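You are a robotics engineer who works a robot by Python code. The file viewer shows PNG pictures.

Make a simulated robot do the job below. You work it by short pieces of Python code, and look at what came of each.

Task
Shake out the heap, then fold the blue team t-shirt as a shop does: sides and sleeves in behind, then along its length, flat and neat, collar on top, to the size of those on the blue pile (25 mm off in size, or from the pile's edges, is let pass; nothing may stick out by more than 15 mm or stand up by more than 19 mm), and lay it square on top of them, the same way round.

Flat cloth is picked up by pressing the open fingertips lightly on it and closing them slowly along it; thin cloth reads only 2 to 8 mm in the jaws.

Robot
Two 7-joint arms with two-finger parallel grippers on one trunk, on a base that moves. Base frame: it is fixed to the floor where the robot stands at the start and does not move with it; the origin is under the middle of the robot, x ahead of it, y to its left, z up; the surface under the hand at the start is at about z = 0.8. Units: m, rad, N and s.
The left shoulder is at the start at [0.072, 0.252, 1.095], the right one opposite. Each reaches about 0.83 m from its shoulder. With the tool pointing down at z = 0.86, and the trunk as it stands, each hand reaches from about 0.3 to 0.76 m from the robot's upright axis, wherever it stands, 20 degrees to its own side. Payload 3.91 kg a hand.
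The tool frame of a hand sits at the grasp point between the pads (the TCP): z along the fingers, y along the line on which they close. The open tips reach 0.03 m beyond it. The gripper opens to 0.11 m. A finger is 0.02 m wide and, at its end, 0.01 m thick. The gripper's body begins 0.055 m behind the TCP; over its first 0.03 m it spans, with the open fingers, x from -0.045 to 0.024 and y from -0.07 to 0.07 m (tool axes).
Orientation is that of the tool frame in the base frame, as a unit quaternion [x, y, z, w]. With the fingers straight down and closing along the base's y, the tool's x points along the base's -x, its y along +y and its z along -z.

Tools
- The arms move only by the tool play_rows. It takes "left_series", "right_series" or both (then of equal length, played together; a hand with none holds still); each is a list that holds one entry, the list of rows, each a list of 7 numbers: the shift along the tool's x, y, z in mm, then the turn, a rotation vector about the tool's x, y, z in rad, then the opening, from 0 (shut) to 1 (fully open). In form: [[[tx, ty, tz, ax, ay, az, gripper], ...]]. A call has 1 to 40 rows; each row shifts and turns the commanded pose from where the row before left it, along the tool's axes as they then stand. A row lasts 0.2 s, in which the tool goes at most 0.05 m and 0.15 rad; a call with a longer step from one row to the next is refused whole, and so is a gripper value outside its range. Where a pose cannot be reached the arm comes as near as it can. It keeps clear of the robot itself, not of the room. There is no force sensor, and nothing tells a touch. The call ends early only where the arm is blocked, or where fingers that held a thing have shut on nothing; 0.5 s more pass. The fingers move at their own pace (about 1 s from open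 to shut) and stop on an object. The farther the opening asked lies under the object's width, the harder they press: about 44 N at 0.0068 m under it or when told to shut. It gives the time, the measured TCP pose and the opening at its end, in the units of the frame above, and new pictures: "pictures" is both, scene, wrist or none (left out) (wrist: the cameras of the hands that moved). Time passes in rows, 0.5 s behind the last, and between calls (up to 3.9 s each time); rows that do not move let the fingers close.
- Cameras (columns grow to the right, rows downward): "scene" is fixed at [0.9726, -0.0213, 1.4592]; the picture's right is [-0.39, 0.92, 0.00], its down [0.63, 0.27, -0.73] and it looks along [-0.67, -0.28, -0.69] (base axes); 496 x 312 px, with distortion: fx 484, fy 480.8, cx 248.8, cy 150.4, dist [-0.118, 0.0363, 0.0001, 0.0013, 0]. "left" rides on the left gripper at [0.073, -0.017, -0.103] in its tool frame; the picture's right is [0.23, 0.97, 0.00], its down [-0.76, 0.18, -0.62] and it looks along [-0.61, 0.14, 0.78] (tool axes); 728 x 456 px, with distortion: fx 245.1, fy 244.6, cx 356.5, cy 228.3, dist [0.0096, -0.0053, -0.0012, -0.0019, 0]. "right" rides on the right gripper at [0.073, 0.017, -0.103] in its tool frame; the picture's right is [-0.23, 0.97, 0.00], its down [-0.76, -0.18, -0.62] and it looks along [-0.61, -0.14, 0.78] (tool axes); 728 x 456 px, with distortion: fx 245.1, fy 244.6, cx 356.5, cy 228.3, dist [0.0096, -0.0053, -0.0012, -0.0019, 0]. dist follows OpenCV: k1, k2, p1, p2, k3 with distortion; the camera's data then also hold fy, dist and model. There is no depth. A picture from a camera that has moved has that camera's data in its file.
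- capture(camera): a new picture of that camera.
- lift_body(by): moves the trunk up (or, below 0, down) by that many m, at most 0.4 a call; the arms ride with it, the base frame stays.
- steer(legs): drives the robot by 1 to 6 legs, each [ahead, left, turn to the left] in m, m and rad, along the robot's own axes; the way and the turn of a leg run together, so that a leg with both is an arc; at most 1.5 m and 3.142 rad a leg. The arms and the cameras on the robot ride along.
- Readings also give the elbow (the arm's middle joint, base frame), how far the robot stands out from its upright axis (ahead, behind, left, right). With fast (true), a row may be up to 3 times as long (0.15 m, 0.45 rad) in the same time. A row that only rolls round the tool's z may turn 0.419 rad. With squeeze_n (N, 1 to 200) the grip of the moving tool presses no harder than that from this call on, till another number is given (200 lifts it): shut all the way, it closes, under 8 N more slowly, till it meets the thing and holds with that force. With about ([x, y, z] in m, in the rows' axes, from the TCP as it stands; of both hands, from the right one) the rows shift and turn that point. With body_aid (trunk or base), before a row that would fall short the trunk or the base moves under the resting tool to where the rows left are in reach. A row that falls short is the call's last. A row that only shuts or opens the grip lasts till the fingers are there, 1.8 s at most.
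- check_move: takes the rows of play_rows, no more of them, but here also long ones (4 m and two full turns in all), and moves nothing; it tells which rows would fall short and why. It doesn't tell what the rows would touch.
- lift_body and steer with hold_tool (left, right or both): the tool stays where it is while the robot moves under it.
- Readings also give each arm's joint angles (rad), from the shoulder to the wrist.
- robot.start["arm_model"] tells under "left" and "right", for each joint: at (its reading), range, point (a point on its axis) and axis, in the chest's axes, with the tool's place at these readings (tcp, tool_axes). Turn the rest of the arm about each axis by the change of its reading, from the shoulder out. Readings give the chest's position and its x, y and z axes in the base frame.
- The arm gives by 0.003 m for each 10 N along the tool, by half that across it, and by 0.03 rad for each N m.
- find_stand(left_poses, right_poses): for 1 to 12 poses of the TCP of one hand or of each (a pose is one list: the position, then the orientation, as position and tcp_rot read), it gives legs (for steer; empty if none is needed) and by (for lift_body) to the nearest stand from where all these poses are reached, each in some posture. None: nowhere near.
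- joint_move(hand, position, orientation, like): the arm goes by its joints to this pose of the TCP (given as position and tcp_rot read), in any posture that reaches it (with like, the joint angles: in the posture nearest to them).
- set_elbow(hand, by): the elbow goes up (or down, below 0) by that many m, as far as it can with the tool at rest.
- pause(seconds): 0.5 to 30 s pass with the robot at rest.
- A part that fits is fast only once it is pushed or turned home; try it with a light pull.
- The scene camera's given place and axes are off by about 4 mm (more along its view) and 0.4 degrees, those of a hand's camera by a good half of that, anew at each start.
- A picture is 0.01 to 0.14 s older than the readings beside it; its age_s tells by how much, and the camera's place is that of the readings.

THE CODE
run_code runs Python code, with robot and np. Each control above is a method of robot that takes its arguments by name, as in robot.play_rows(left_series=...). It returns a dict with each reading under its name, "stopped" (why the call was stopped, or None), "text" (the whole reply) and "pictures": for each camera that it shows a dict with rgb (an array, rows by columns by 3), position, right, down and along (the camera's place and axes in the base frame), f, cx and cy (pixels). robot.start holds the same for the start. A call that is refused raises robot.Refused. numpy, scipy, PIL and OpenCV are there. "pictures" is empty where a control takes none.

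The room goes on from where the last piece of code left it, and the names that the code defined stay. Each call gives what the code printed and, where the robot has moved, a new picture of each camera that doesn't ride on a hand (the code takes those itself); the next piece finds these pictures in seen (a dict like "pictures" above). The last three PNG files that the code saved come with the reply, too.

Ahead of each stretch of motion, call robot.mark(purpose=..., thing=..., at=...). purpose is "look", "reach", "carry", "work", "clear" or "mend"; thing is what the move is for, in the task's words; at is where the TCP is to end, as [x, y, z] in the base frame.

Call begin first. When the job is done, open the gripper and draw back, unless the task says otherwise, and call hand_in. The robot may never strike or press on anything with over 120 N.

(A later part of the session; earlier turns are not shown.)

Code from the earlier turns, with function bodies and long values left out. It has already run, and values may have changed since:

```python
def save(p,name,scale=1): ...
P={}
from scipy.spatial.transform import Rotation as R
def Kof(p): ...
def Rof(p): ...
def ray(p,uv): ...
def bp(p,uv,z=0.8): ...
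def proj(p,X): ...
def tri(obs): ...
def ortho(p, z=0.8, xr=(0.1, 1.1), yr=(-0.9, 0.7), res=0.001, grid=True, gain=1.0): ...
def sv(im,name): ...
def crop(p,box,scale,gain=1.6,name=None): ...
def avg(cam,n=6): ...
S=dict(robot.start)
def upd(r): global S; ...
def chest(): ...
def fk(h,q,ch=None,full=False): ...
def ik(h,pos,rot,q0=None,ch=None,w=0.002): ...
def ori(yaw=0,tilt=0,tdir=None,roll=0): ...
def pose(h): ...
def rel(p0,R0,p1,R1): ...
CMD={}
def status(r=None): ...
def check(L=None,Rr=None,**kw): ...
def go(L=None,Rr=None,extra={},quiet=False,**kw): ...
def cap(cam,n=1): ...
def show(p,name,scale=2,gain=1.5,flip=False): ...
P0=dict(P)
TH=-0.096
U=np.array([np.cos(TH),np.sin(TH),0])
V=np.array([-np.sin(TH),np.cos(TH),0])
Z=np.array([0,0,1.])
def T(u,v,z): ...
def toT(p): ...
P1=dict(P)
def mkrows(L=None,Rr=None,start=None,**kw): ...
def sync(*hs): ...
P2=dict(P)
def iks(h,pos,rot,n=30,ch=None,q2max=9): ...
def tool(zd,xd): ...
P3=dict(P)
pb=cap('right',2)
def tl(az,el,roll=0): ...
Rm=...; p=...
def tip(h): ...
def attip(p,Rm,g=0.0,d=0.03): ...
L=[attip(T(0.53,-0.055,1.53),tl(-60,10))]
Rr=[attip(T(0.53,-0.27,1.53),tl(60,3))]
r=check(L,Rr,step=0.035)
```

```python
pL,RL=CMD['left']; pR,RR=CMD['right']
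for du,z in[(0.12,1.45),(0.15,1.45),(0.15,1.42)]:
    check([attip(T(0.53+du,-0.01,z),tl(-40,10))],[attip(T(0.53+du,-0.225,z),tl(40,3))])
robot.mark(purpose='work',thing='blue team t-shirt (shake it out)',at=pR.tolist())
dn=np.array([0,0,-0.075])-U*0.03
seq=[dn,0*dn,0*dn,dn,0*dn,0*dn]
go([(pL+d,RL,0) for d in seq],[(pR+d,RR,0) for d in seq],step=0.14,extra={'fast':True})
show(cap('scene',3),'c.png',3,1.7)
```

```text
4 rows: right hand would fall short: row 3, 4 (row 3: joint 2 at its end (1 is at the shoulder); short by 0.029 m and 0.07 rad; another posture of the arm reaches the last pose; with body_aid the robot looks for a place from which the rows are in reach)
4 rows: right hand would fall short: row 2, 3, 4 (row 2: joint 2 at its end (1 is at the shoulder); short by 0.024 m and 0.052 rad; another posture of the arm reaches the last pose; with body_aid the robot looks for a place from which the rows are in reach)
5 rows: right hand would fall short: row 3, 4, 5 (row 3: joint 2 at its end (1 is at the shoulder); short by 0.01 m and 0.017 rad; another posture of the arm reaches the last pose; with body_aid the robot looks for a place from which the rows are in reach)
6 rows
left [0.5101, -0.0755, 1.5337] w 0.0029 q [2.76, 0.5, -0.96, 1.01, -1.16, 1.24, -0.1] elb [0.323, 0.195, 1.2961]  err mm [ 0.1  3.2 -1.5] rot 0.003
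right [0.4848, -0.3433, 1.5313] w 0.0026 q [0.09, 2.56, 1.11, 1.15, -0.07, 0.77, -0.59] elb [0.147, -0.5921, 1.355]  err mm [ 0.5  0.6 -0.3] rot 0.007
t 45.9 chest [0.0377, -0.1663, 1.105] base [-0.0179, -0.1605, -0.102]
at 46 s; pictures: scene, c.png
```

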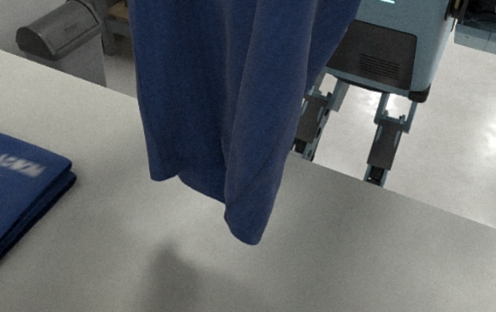

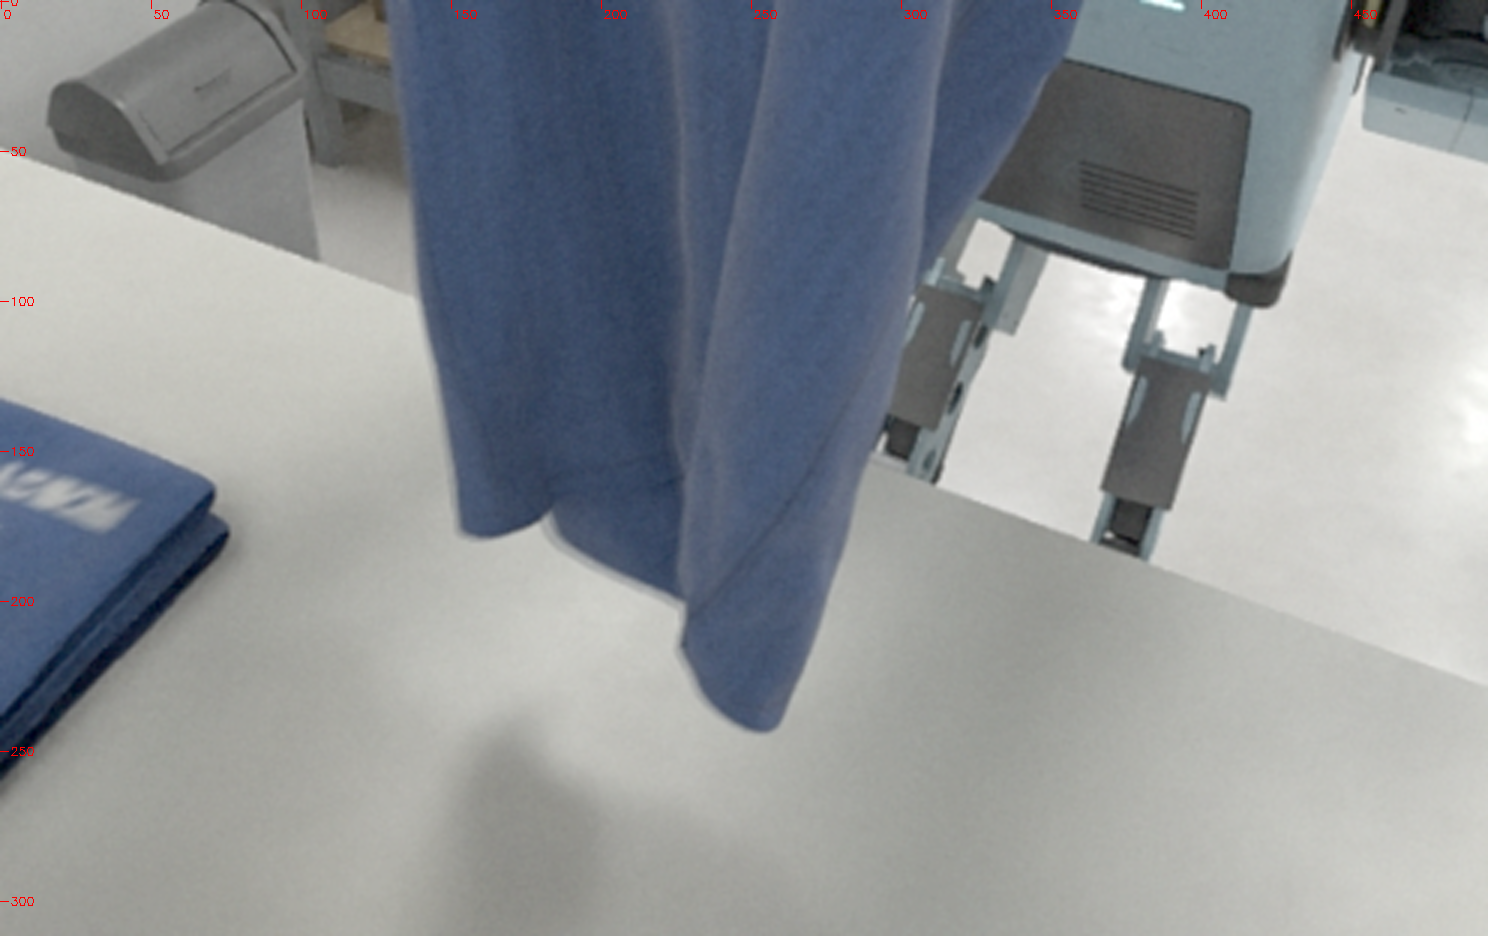

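```python
ps=cap('scene',3)
d=ray(ps,[(205,190),(160,179),(252,243),(178,175)]); o=ps['position']
for x in(0.45,0.5,0.55,0.6): print(x,(o+d*((x-o[0])/d[:,0])[:,None]).round(3).tolist())
def inbody(p,b):
    Rz=R.from_euler('z',b[2]).as_matrix(); q=dict(p); q['position']=Rz.T@(p['position']-np.array([b[0],b[1],0]))
    for k in('right','down','along'): q[k]=Rz.T@p[k]
    return q
b0=[0.0009,0.0019,0.006]; b1=[-0.0179,-0.1605,-0.102]
sv(np.hstack([crop(P0['scene'],(330,80,480,220),4,1.3),crop(P1['scene'],(275,60,425,200),4,1.3)]),'a.png')
crop(P3['left'],(400,200,620,330),5,1.0,'b.png')
```

```text
0.45 [[0.45, -0.328, 0.79], [0.45, -0.426, 0.779], [0.45, -0.233, 0.673], [0.45, -0.383, 0.808]]
0.5 [[0.5, -0.299, 0.854], [0.5, -0.387, 0.844], [0.5, -0.213, 0.748], [0.5, -0.348, 0.87]]
0.55 [[0.55, -0.269, 0.918], [0.55, -0.349, 0.909], [0.55, -0.193, 0.824], [0.55, -0.314, 0.932]]
0.6 [[0.6, -0.24, 0.982], [0.6, -0.31, 0.974], [0.6, -0.172, 0.899], [0.6, -0.279, 0.995]]
at 50 s; pictures: a.png, b.png
```

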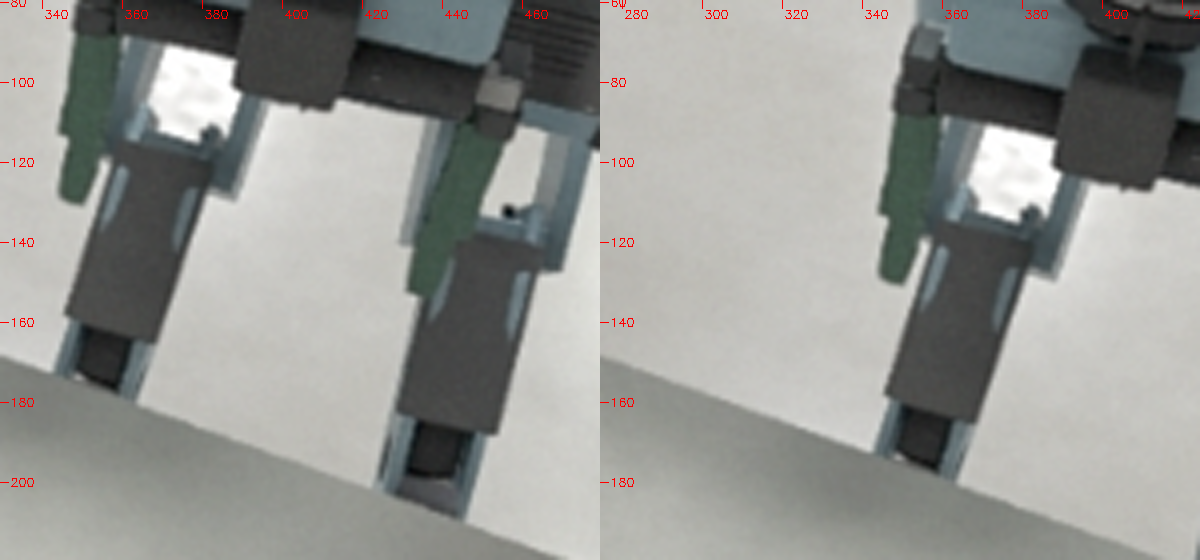

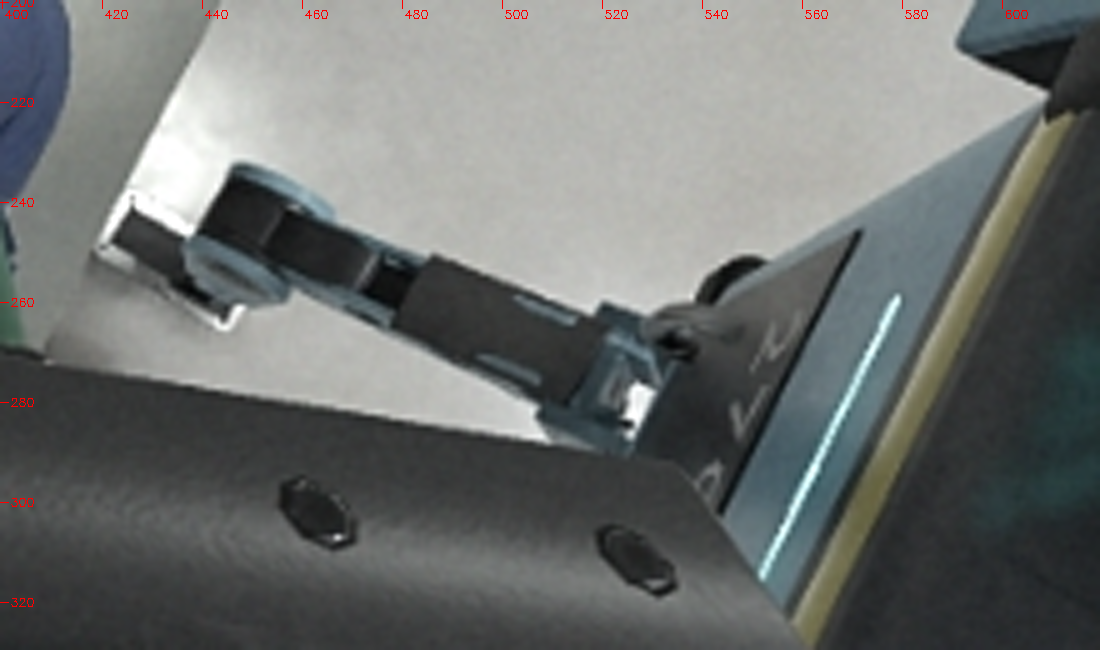

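```python
print('knee',tri([(inbody(P0['scene'],b0),(453.5,187.5)),(inbody(P2['scene'],b1),(390.5,169))]))
def laypath(u0,v0):
    L=[attip(T(u0,v0,1.47),tl(-60,12)),attip(T(u0-0.16,v0,1.29),tl(-65,25)),attip(T(u0-0.17,v0,1.26),tl(-65,28))]
    Rr=[attip(T(u0,v0-0.215,1.47),tl(62,5)),attip(T(u0-0.16,v0-0.215,1.29),tl(70,15)),attip(T(u0-0.17,v0-0.215,1.26),tl(70,18))]
    return L,Rr
check(*laypath(0.54,-0.055)); check(*laypath(0.54,-0.03))
```

```text
knee (array([0.01697651, 0.14497077, 0.55565695]), [0.00025850994763145684, 0.00025850994763143483])
9 rows: every row is in reach
9 rows: every row is in reach
at 51 s; pictures: scene
```

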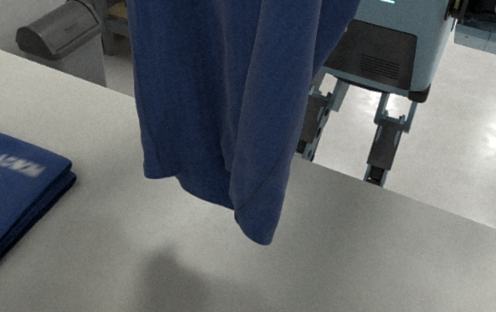

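```python
def basep(): b=S['robot x, y, heading']; return np.array([b[0],b[1],0.]),b[2]
def steer(legs,**kw):
    p0,h0=basep(); r=upd(robot.steer(legs=legs,**kw)); p1,h1=basep()
    hold=kw.get('hold_tool')
    sync(); status(r); print('base in table frame',toT(p1).round(3),round(h1-TH,3),'stands out',S['stands out']); return r
robot.mark(purpose='carry',thing='blue team t-shirt (lay its hem on the table)',at=T(0.49,-0.2,1.26).tolist())
r=steer([[0.12,0.05,0.0]])
```

```text
left [0.6387, -0.0382, 1.5332] w 0.0029 q [2.76, 0.5, -0.97, 1.01, -1.16, 1.24, -0.1] elb [0.449, 0.232, 1.2961]  err mm [0. 0. 0.] rot 0.000
right [0.6131, -0.3063, 1.5301] w 0.0026 q [0.09, 2.56, 1.11, 1.15, -0.07, 0.77, -0.59] elb [0.273, -0.5552, 1.3549]  err mm [0. 0. 0.] rot 0.000
t 52.5 chest [0.1649, -0.1289, 1.1052] base [0.1123, -0.1235, -0.102]
base in table frame [ 0.124 -0.112  0.   ] -0.006 stands out [0.55, 0.3, 0.47, 0.49]
at 52 s; pictures: scene
```

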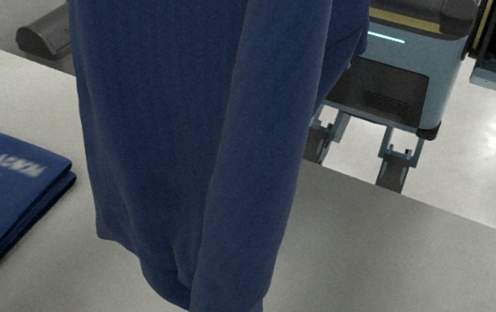

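```python
L,Rr=laypath(0.54+0.126,-0.03+0.05)
r=check(L,Rr)
if 'short' not in r['text']:
    go(L,Rr,step=0.03)
    show(cap('left',1),'a.png'); show(cap('right',2),'b.png'); show(cap('scene',3),'c.png',3,1.7)
```

```text
9 rows: every row is in reach
13 rows
left [0.4848, -0.0029, 1.2747] w 0.0029 q [2.43, 1.11, -0.92, 2.18, -1.03, 1.13, 0.23] elb [0.3889, 0.391, 1.167]  err mm [-2.  -0.2  0.6] rot 0.002
right [0.4614, -0.2667, 1.2692] w 0.0026 q [0.36, 2.12, 0.85, 2.26, -0.24, 0.44, -0.53] elb [0.179, -0.657, 1.2818]  err mm [-1.3  0.7 -0.1] rot 0.007
t 59.5 chest [0.1638, -0.1288, 1.1051] base [0.1125, -0.1234, -0.104]
at 61 s; pictures: scene, a.png, b.png, c.png
```

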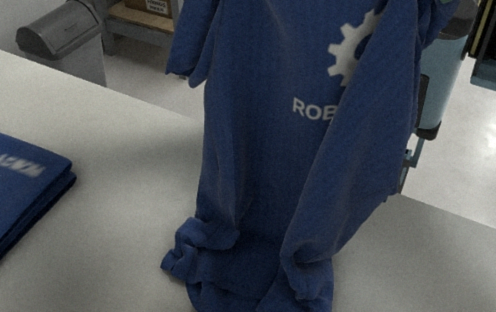

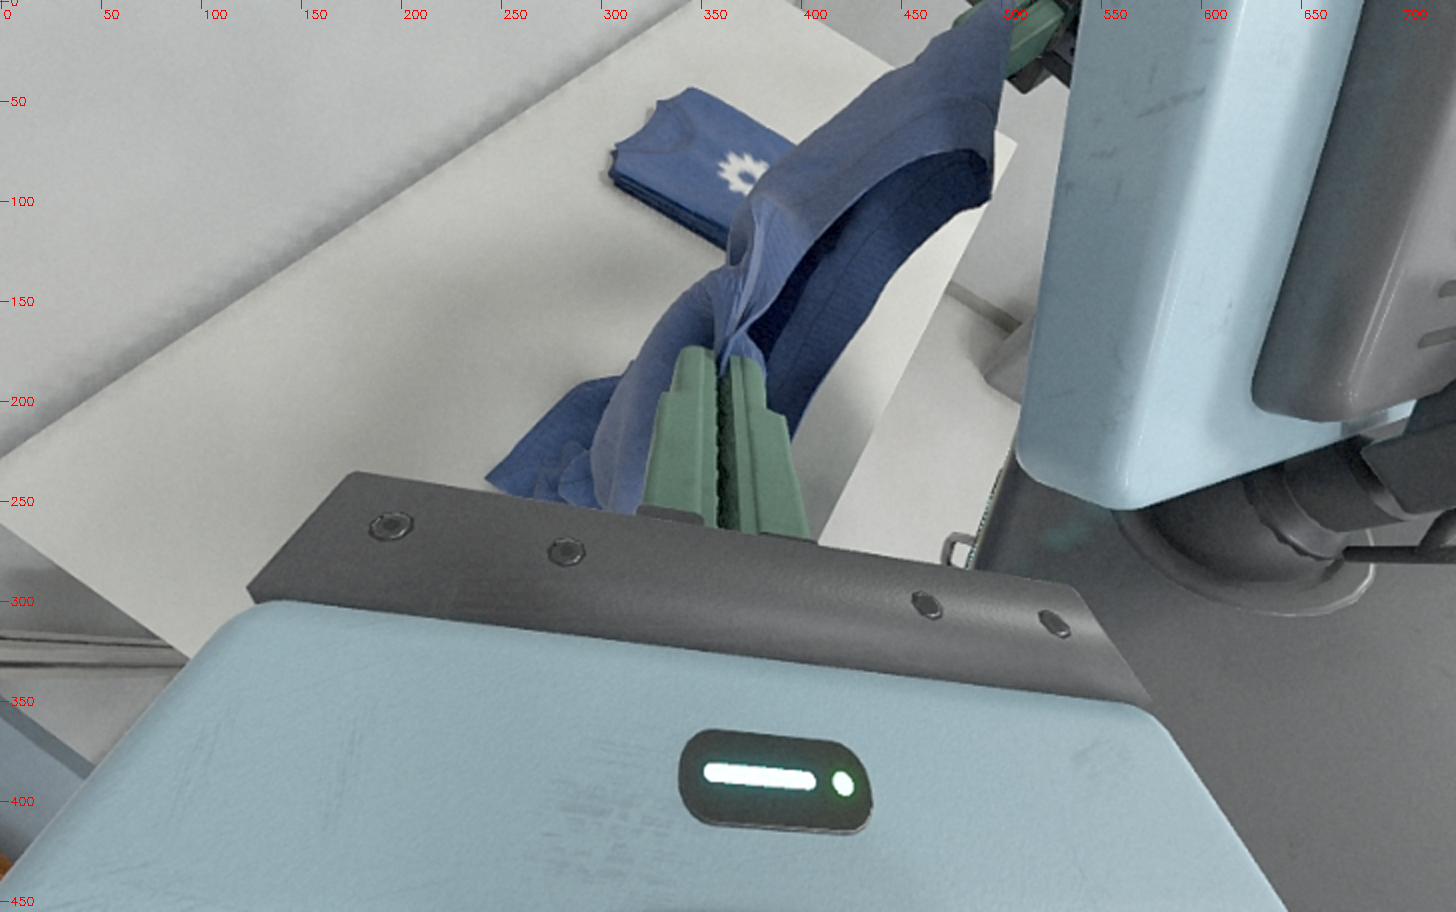

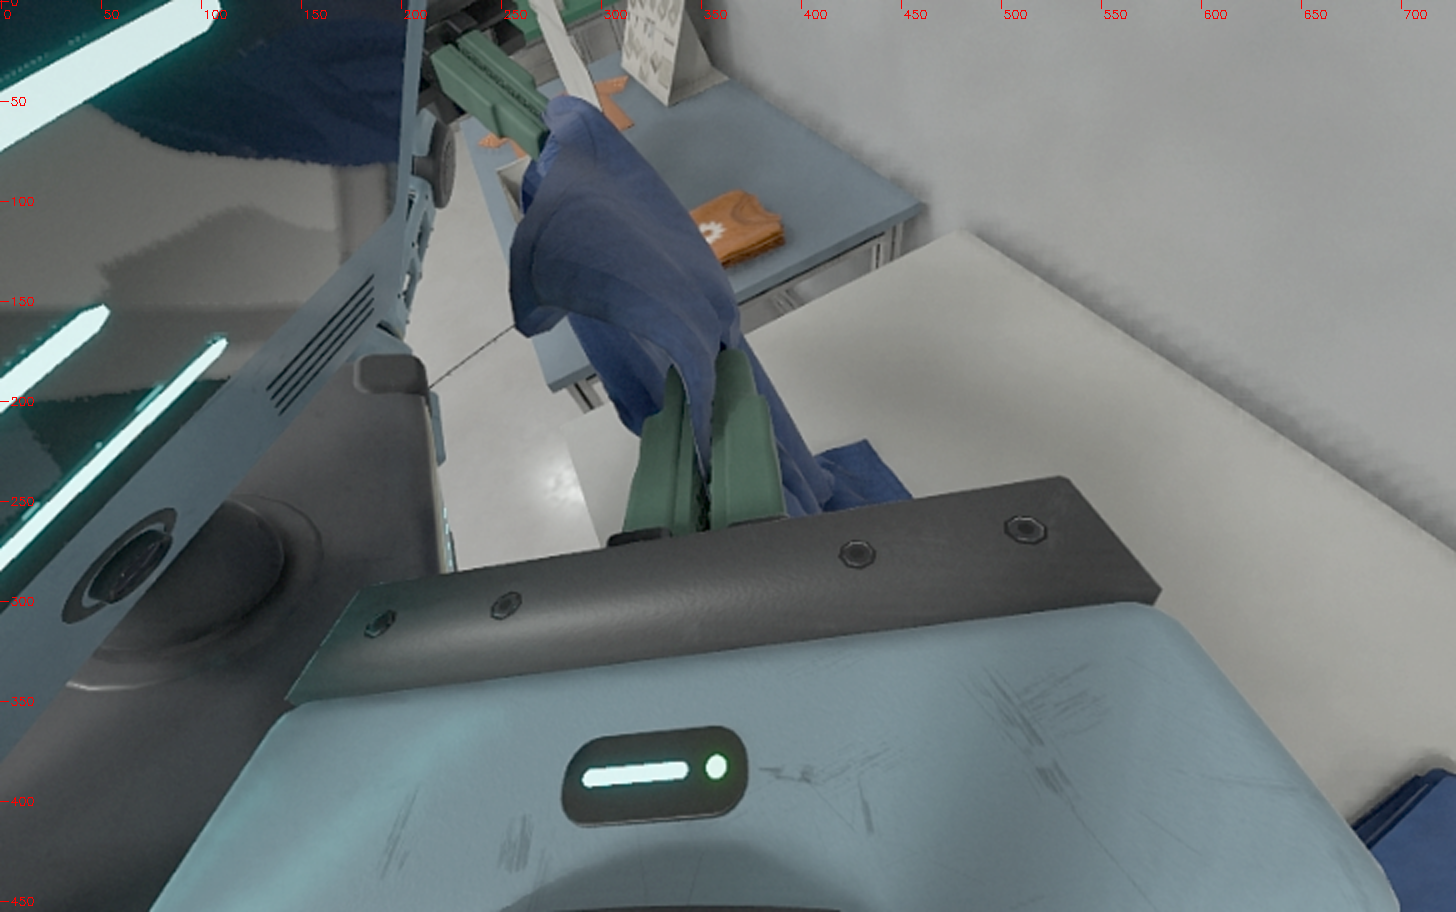

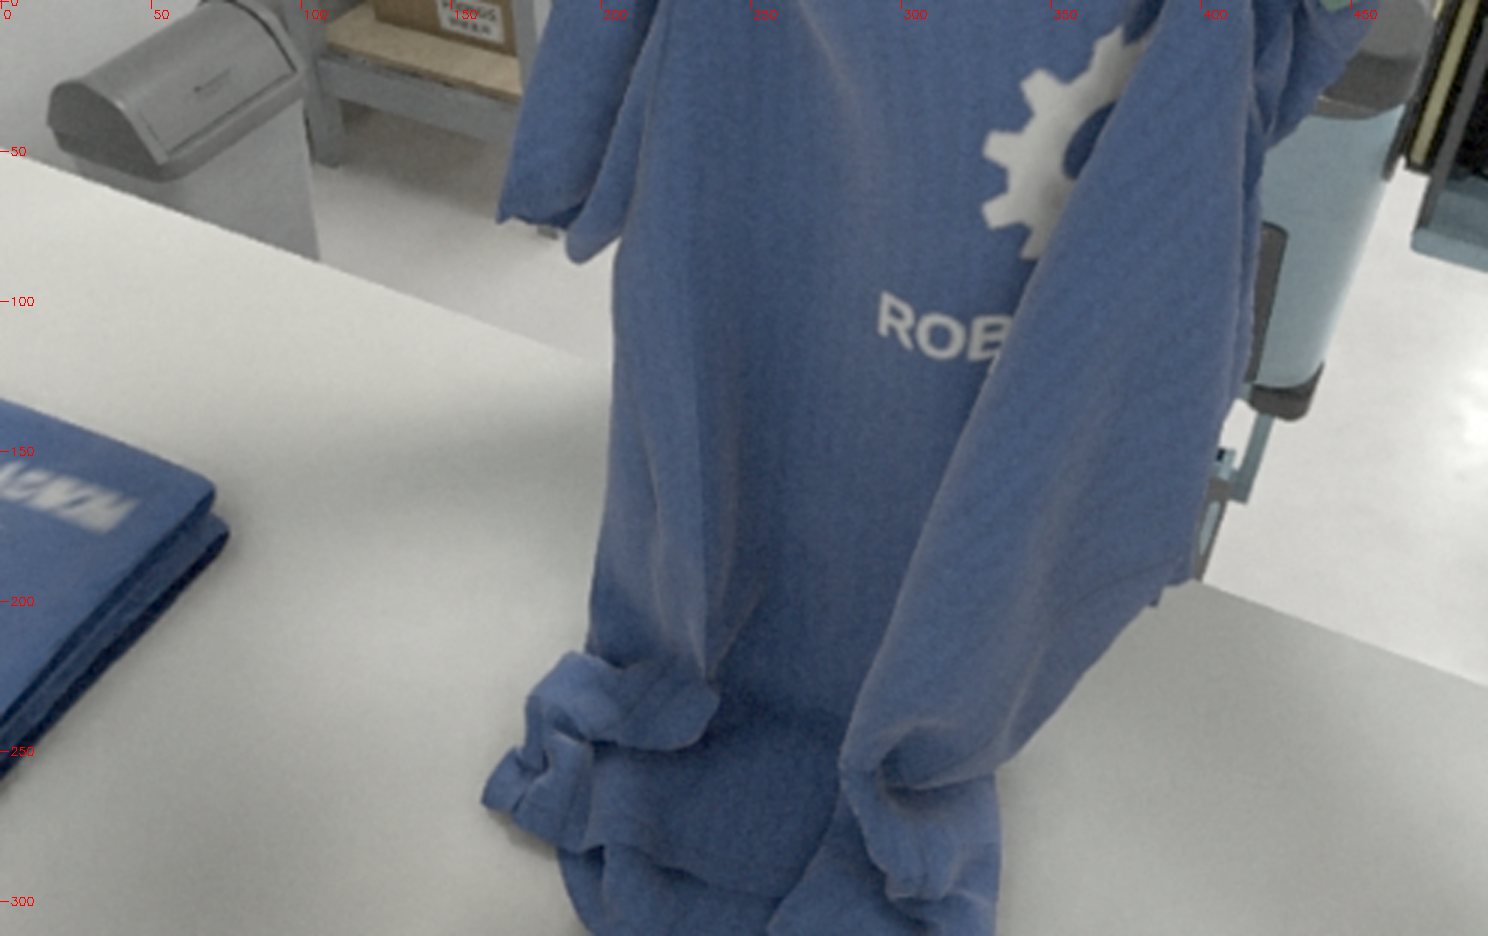

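```python
robot.mark(purpose='work',thing='blue team t-shirt (draw the hem out straight)',at=T(0.39,-0.2,1.27).tolist())
r=steer([[-0.10,0.0,0.0]])
show(cap('scene',3),'c.png',3,1.7); crop(P['scene'],(130,170,360,312),6,2.0,'a.png')
```

```text
left [0.3859, 0.0082, 1.2744] w 0.0029 q [2.43, 1.11, -0.92, 2.18, -1.03, 1.14, 0.23] elb [0.2891, 0.4009, 1.167]  err mm [0. 0. 0.] rot 0.000
right [0.3626, -0.2558, 1.2698] w 0.0026 q [0.36, 2.13, 0.85, 2.25, -0.24, 0.45, -0.53] elb [0.0801, -0.645, 1.284]  err mm [0. 0. 0.] rot 0.000
t 63.0 chest [0.0648, -0.1185, 1.1048] base [0.0071, -0.1151, -0.098]
base in table frame [ 0.018 -0.114  0.   ] -0.002 stands out [0.4, 0.3, 0.62, 0.6]
at 63 s; pictures: scene, c.png, a.png
```

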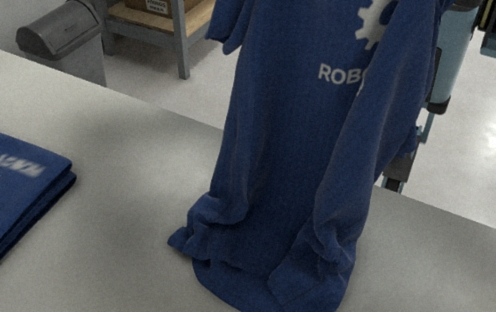

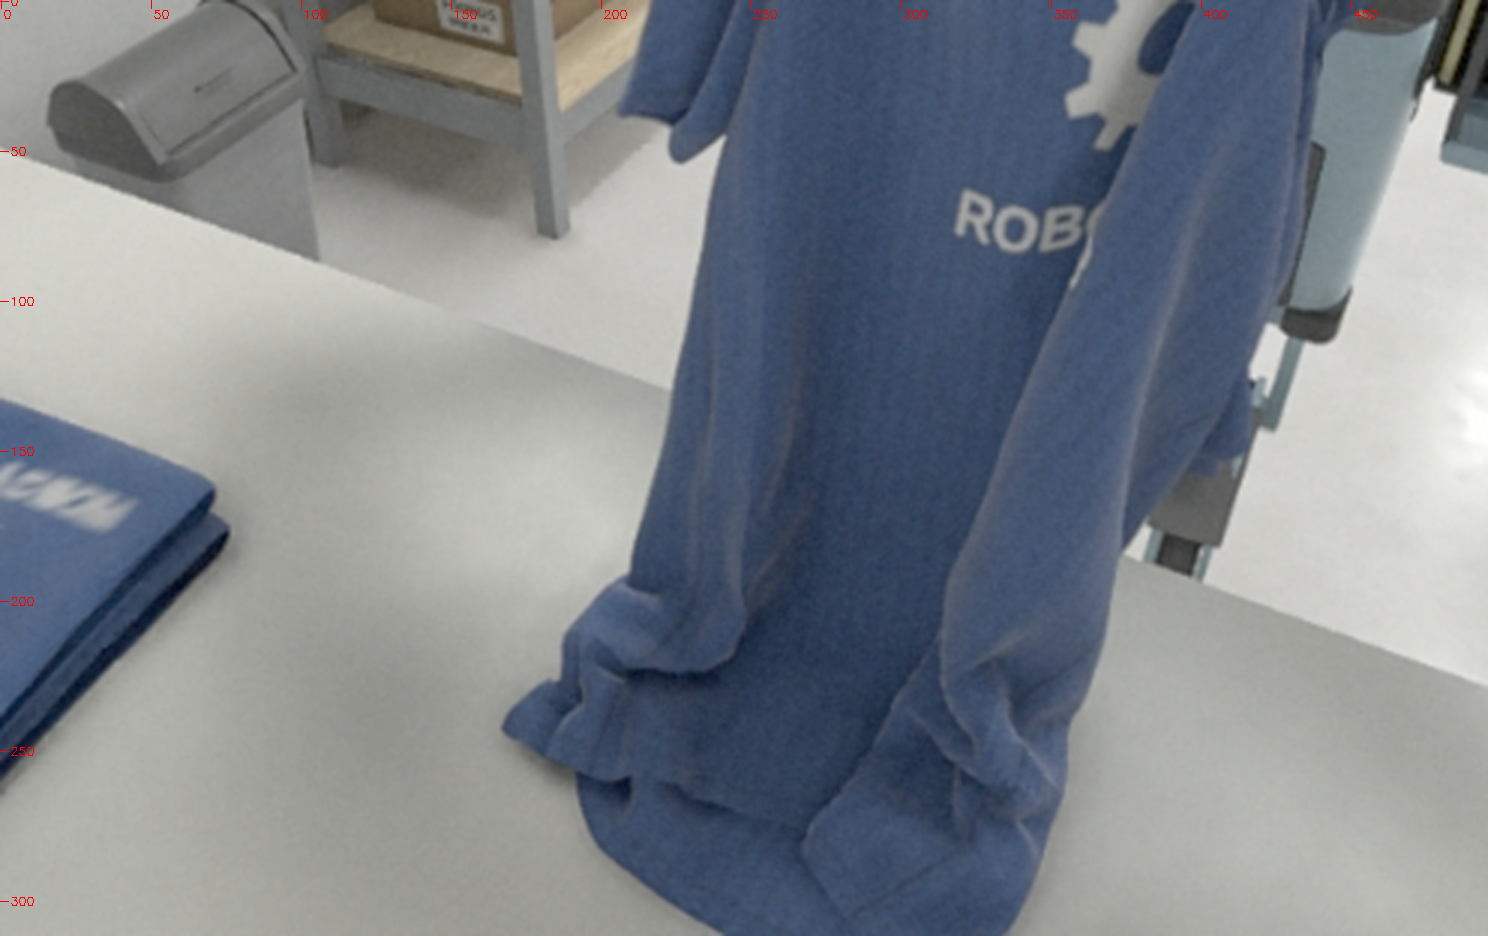

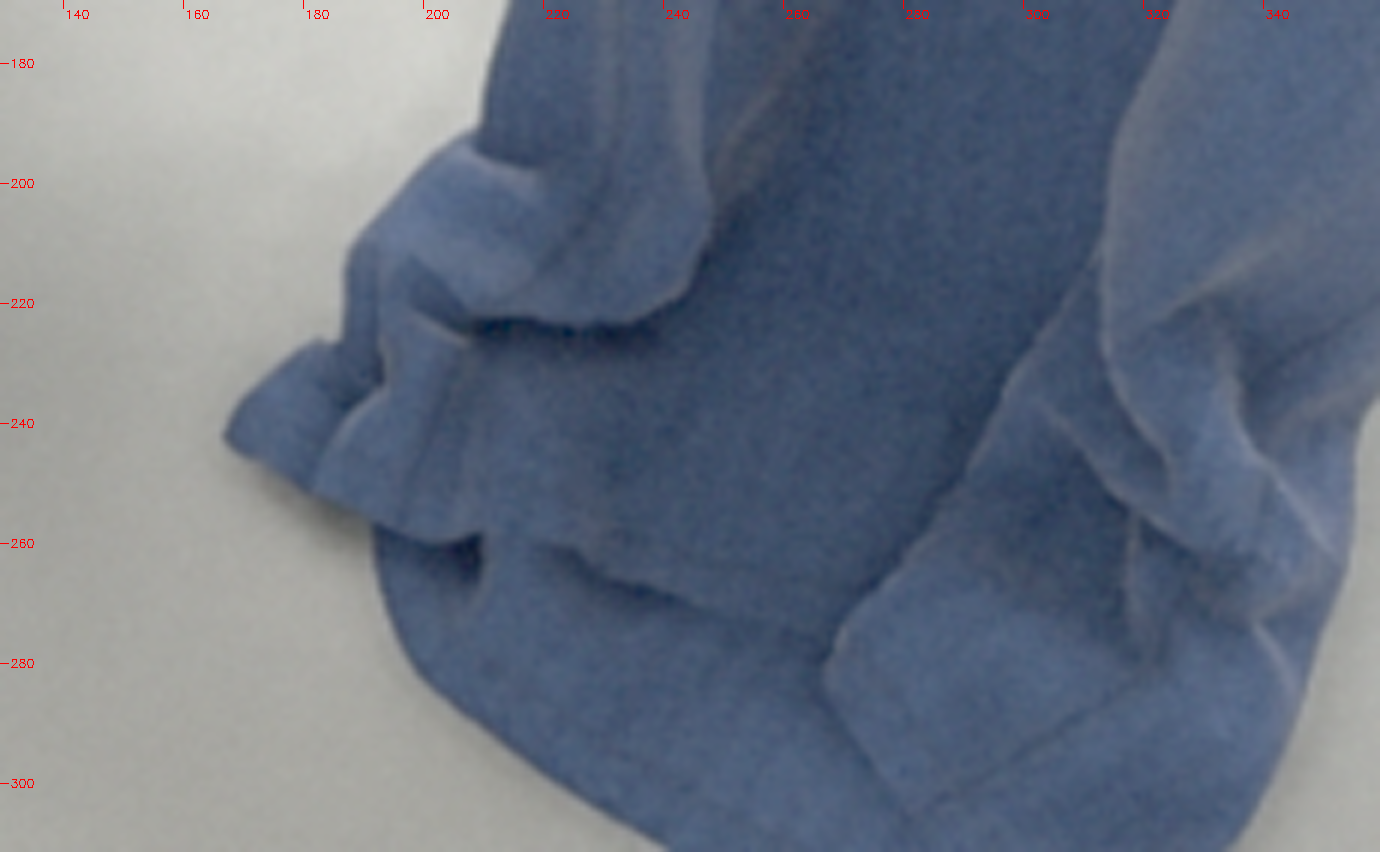

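```python
for z in(0.81,0.83,0.85): print(z,toT(bp(P['scene'],[(196,257),(168,242),(203,228),(280,305),(230,200)],z)).round(3).tolist())
def oT(yaw=0,tilt=0,tdir=None,roll=0): return ori(yaw+np.degrees(TH),tilt,(yaw if tdir is None else tdir)+np.degrees(TH),roll)
p,Rm=CMD['left']
L=[(p+V*-0.02-Z*0.04,Rm,0),(None,None,0.35),(p+V*0.03-Z*0.02+U*0.02,Rm,0.45),(T(0.56,-0.04,1.10),oT(50,25,-60),0.45),(T(0.60,-0.17,0.96),oT(25,15,-70),0.45)]
check(L)
```

```text
0.81 [[0.624, -0.209, 0.81], [0.621, -0.265, 0.81], [0.569, -0.23, 0.81], [0.637, -0.055, 0.81], [0.494, -0.221, 0.81]]
0.83 [[0.635, -0.2, 0.83], [0.632, -0.255, 0.83], [0.581, -0.221, 0.83], [0.647, -0.051, 0.83], [0.508, -0.212, 0.83]]
0.85 [[0.645, -0.192, 0.85], [0.643, -0.244, 0.85], [0.594, -0.211, 0.85], [0.658, -0.047, 0.85], [0.523, -0.203, 0.85]]
20 rows: every row is in reach
at 64 s; pictures: scene
```

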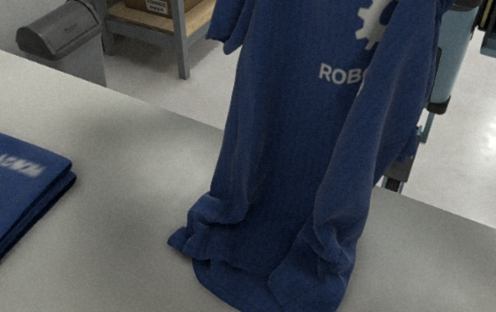

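```python
robot.mark(purpose='clear',thing='blue team t-shirt (let go of the collar)',at=L[2][0].tolist())
go(L[:3],ns=[1,2,1],quiet=True)
robot.mark(purpose='reach',thing='blue team t-shirt (right hem corner)',at=T(0.625,-0.2,0.84).tolist())
go(L[3:])
show(cap('left',2),'a.png'); crop(cap('scene',3),(130,150,400,312),5,2.0,'b.png')
```

```text
16 rows
left [0.5809, -0.2278, 0.9603] w 0.0499 q [2.11, 0.09, -1.44, 1.23, -1.57, 1.44, -1.57] elb [0.439, 0.098, 1.105]  err mm [-0.  -1.1  0.3] rot 0.002
right [0.3619, -0.2558, 1.2697] w 0.0026 q [0.36, 2.13, 0.84, 2.25, -0.24, 0.45, -0.53] elb [0.0788, -0.645, 1.2849]  err mm [-0.7  0.  -0.1] rot 0.002
t 70.1 chest [0.0641, -0.1188, 1.1055] base [0.0069, -0.1151, -0.098]
at 71 s; pictures: scene, a.png, b.png
```

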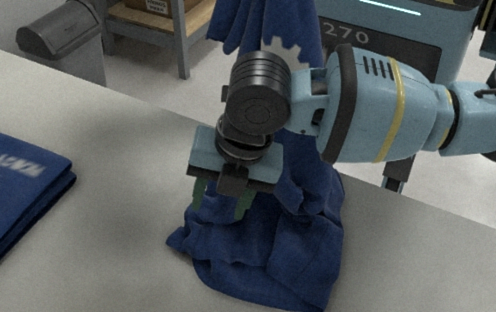

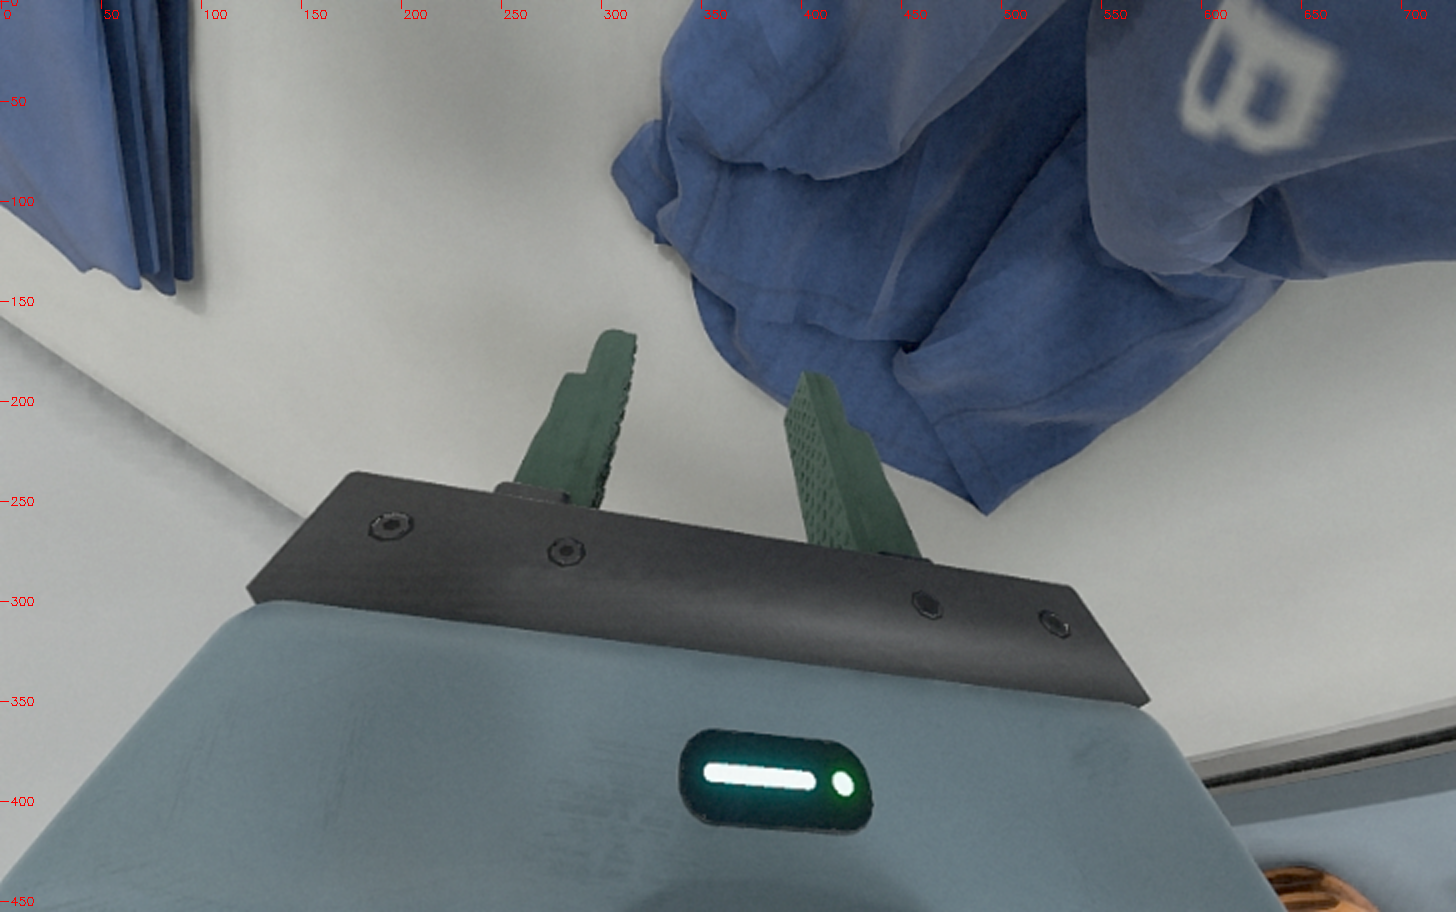

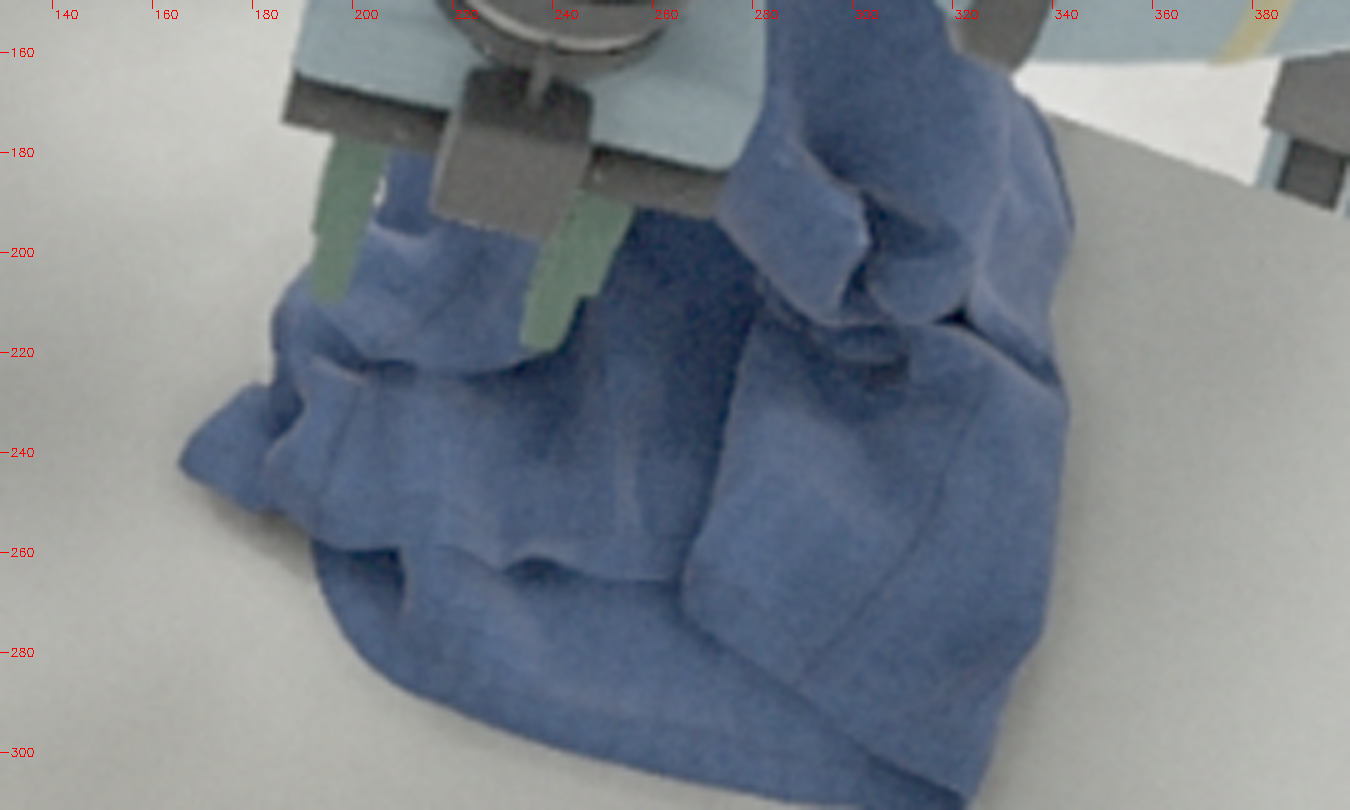

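```python
crop(P['left'],(295,50,425,190),8,1.7,'a.png')
for nm,a,b in[('seam end',(346,131),(193.5,257)),('seam up',(358,90),(202,228)),('corner',(328,121),(181,252)),('hem at pleat foot',(368,154),(211,259)),('left corner',(493,257),(324,311))]:
    X,e=tri([(P['left'],a),(P['scene'],b)]); print(nm,toT(X).round(4),np.round(e,4))
```

```text
seam end [ 0.6239 -0.2147  0.8063] [0.0006 0.0006]
seam up [ 0.5816 -0.2243  0.8285] [0.0014 0.0014]
corner [ 0.6277 -0.2351  0.8107] [0. 0.]
hem at pleat foot [ 0.6212 -0.1826  0.8199] [0.0006 0.0006]
left corner [0.6154 0.0067 0.8097] [0.0004 0.0004]
at 71 s; pictures: a.png
```

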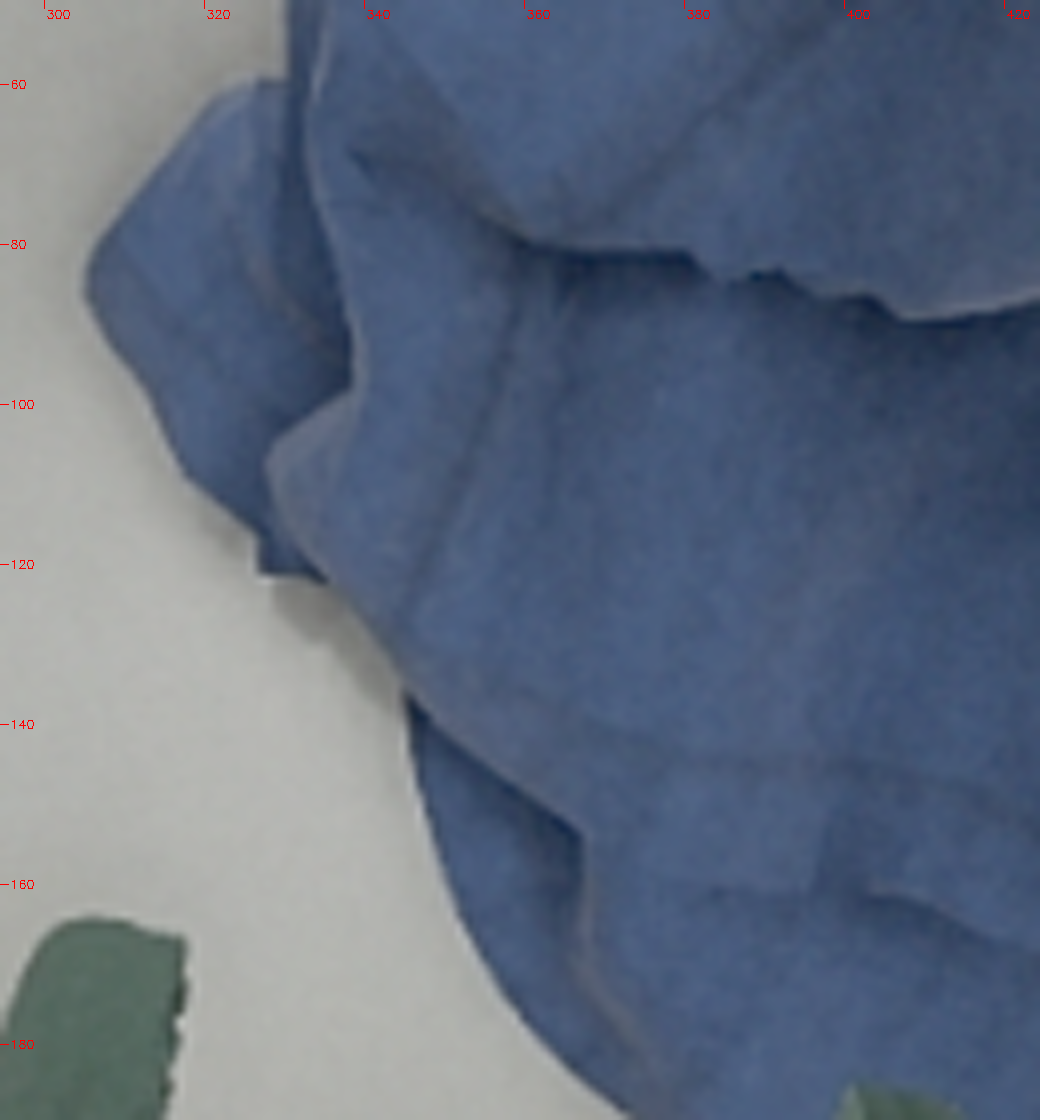

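```python
pa=P['left']
L=[(T(0.612,-0.213,0.875),oT(10),0.52)]
check(L); go(L,step=0.03)
pb=cap('left',2); crop(pb,(260,60,460,240),6,1.7,'a.png'); crop(cap('scene',3),(130,170,300,312),6,2.0,'b.png')
```

```text
3 rows: left hand would fall short: row 3 (row 3: the arm would meet the robot's body; short by 0.004 m and 0.017 rad; no clear posture reaches the last pose from here; it does with the base 0.1 m ahead and 0.0 to the left; it does with the tool turned by [-0.262, -0.017, 0.0] rad about the base axes; with body_aid the robot looks for a place from which the rows are in reach)
4 rows
left [0.5882, -0.2686, 0.8795] w 0.0569 q [2.05, -0.26, -1.57, 0.68, -1.6, 1.53, -2.01] elb [0.407, -0.0159, 1.08]  err mm [-0.6  2.1  4.5] rot 0.021
right [0.3618, -0.2556, 1.2697] w 0.0026 q [0.36, 2.13, 0.84, 2.25, -0.24, 0.45, -0.53] elb [0.0788, -0.645, 1.2849]  err mm [-0.8  0.2 -0.1] rot 0.002
t 72.8 chest [0.0641, -0.1186, 1.1055] base [0.0069, -0.1151, -0.098]
-0.0159, 1.08]
left hand out of reach, approached as far as the arm can: row 4 (row 4: the arm would meet the robot's body; short by 0.005 m and 0.017 rad)
right_position: [0.3618, -0.2556, 1.2697]
right_tcp_rot: [0.685, 0.431, 0.497, -0.313]
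right_grip_width: 0.0026
right_joint angles: [0.361, 2.128, 0.845, 2.253, -0.244, 0.447, -0.529]
right_elbow: [0.0788, -0.645, 1.2849]
left joints allow a turn about the tool's z of: [0.873, -4.887]
trunk travel left (down, up): [-0.359, 0.155]
robot x, y, heading: [0.0069, -0.1151, -0.098]
stands out: [0.64, 0.3, 0.32, 0.6]
chest position: [0.0641, -0.1186, 1.1055]
chest axes: [[0.8607, -0.088, -0.5015], [0.1017, 0.9948, 0.0], [0.4989, -0.051, 0.8652]]
at 74 s; pictures: scene, a.png, b.png
```

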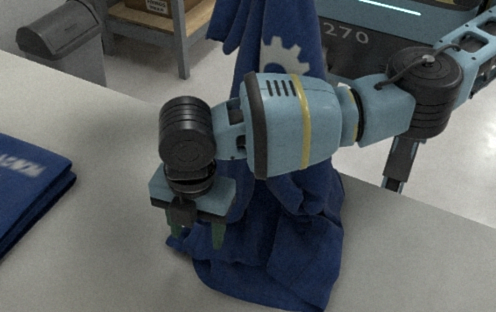

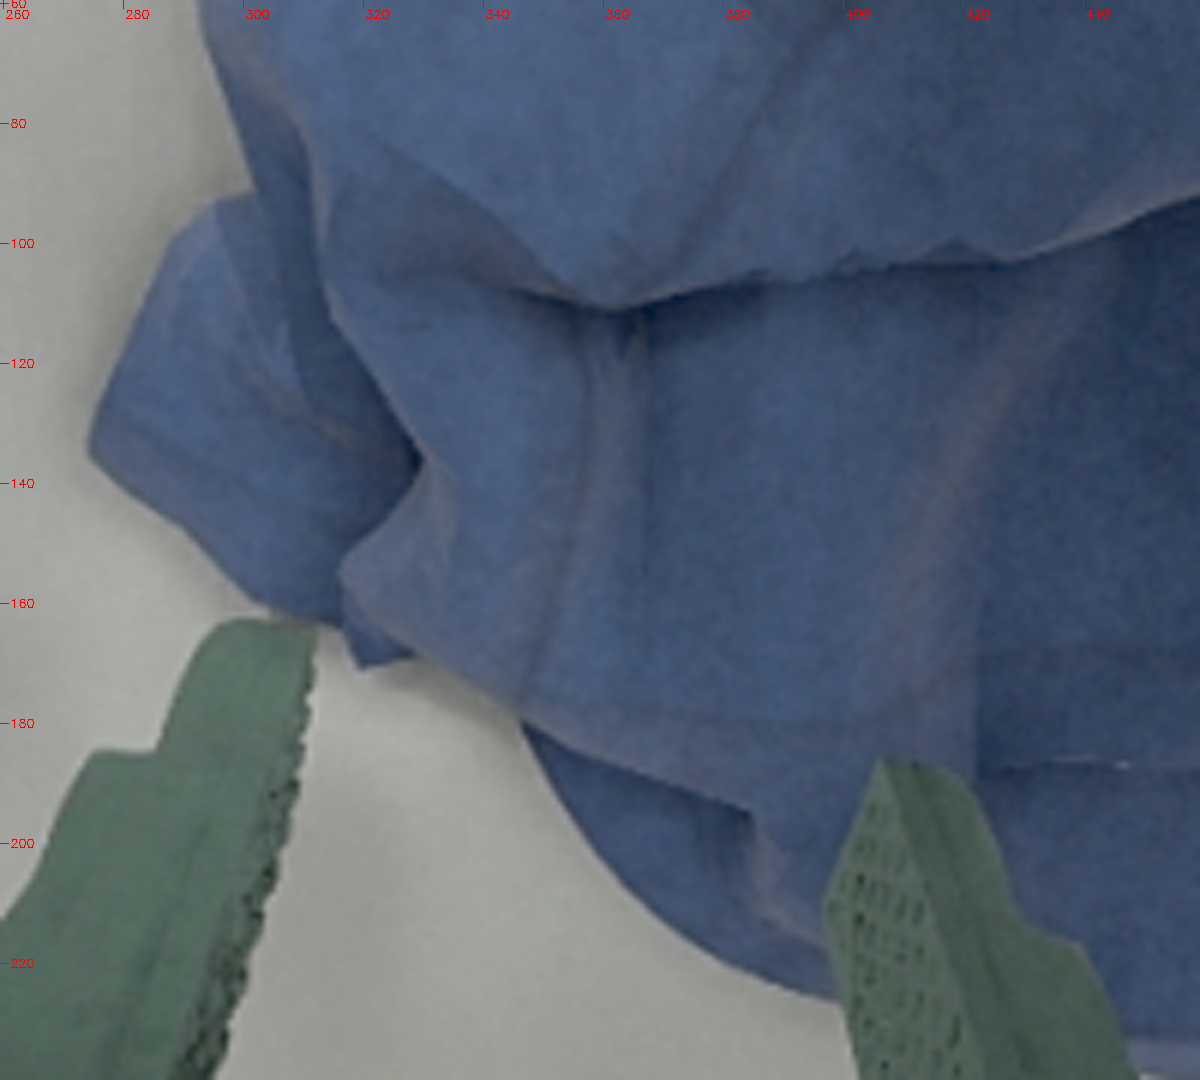

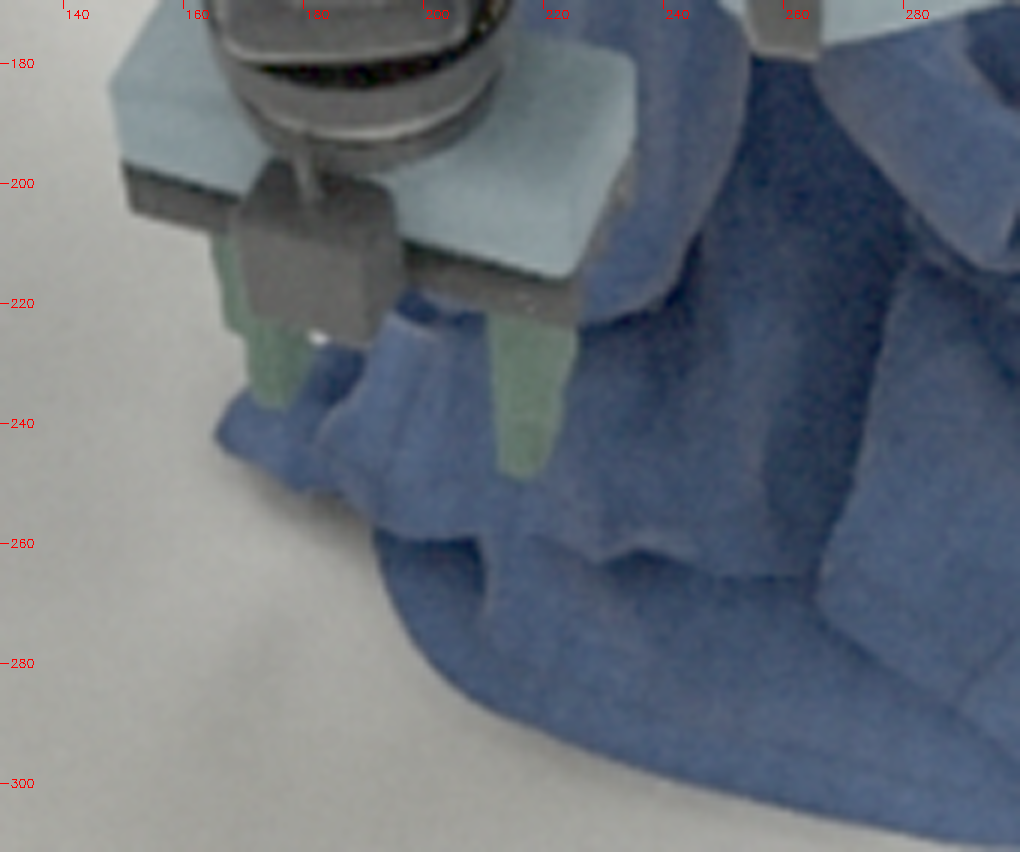

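```python
for nm,a,b,c in[('seam end',(344,129),(346,178),(194,257)),('ridge tip',(327.5,107),(316.5,155),(182,244)),('low corner',(327,121),(319,170.5),None),('pleat foot',(367.5,154),(384.5,195),(209.5,259)),('right fold',(305.5,85),(274,134),(165.5,242)),('seam up',(359,87),(357,118),None)]:
    obs=[(pa,a),(pb,b)]+([(P['scene'],c)] if c else [])
    X,e=tri(obs); print(nm,toT(X).round(4),np.round(e,4))
sync('left')
for tl_,td in[(20,0),(25,-5),(30,0)]:
    Rg=oT(10,tl_,td); check([attip(T(0.613,-0.213,0.845),Rg,0.52),attip(T(0.615,-0.215,0.807),Rg,0.52)])
```

```text
seam end [ 0.6245 -0.215   0.8085] [0.0032 0.0019 0.0023]
ridge tip [ 0.6158 -0.2411  0.8145] [0.0009 0.0004 0.0006]
low corner [ 0.6275 -0.2355  0.8124] [0.0003 0.0003]
pleat foot [ 0.622  -0.1838  0.8199] [0.0003 0.0001 0.0004]
right fold [ 0.6189 -0.2733  0.8022] [0.0002 0.0002 0.0004]
seam up [ 0.579  -0.2261  0.8288] [0.0008 0.0008]
4 rows: every row is in reach
5 rows: every row is in reach
6 rows: every row is in reach
at 74 s; pictures: scene
```

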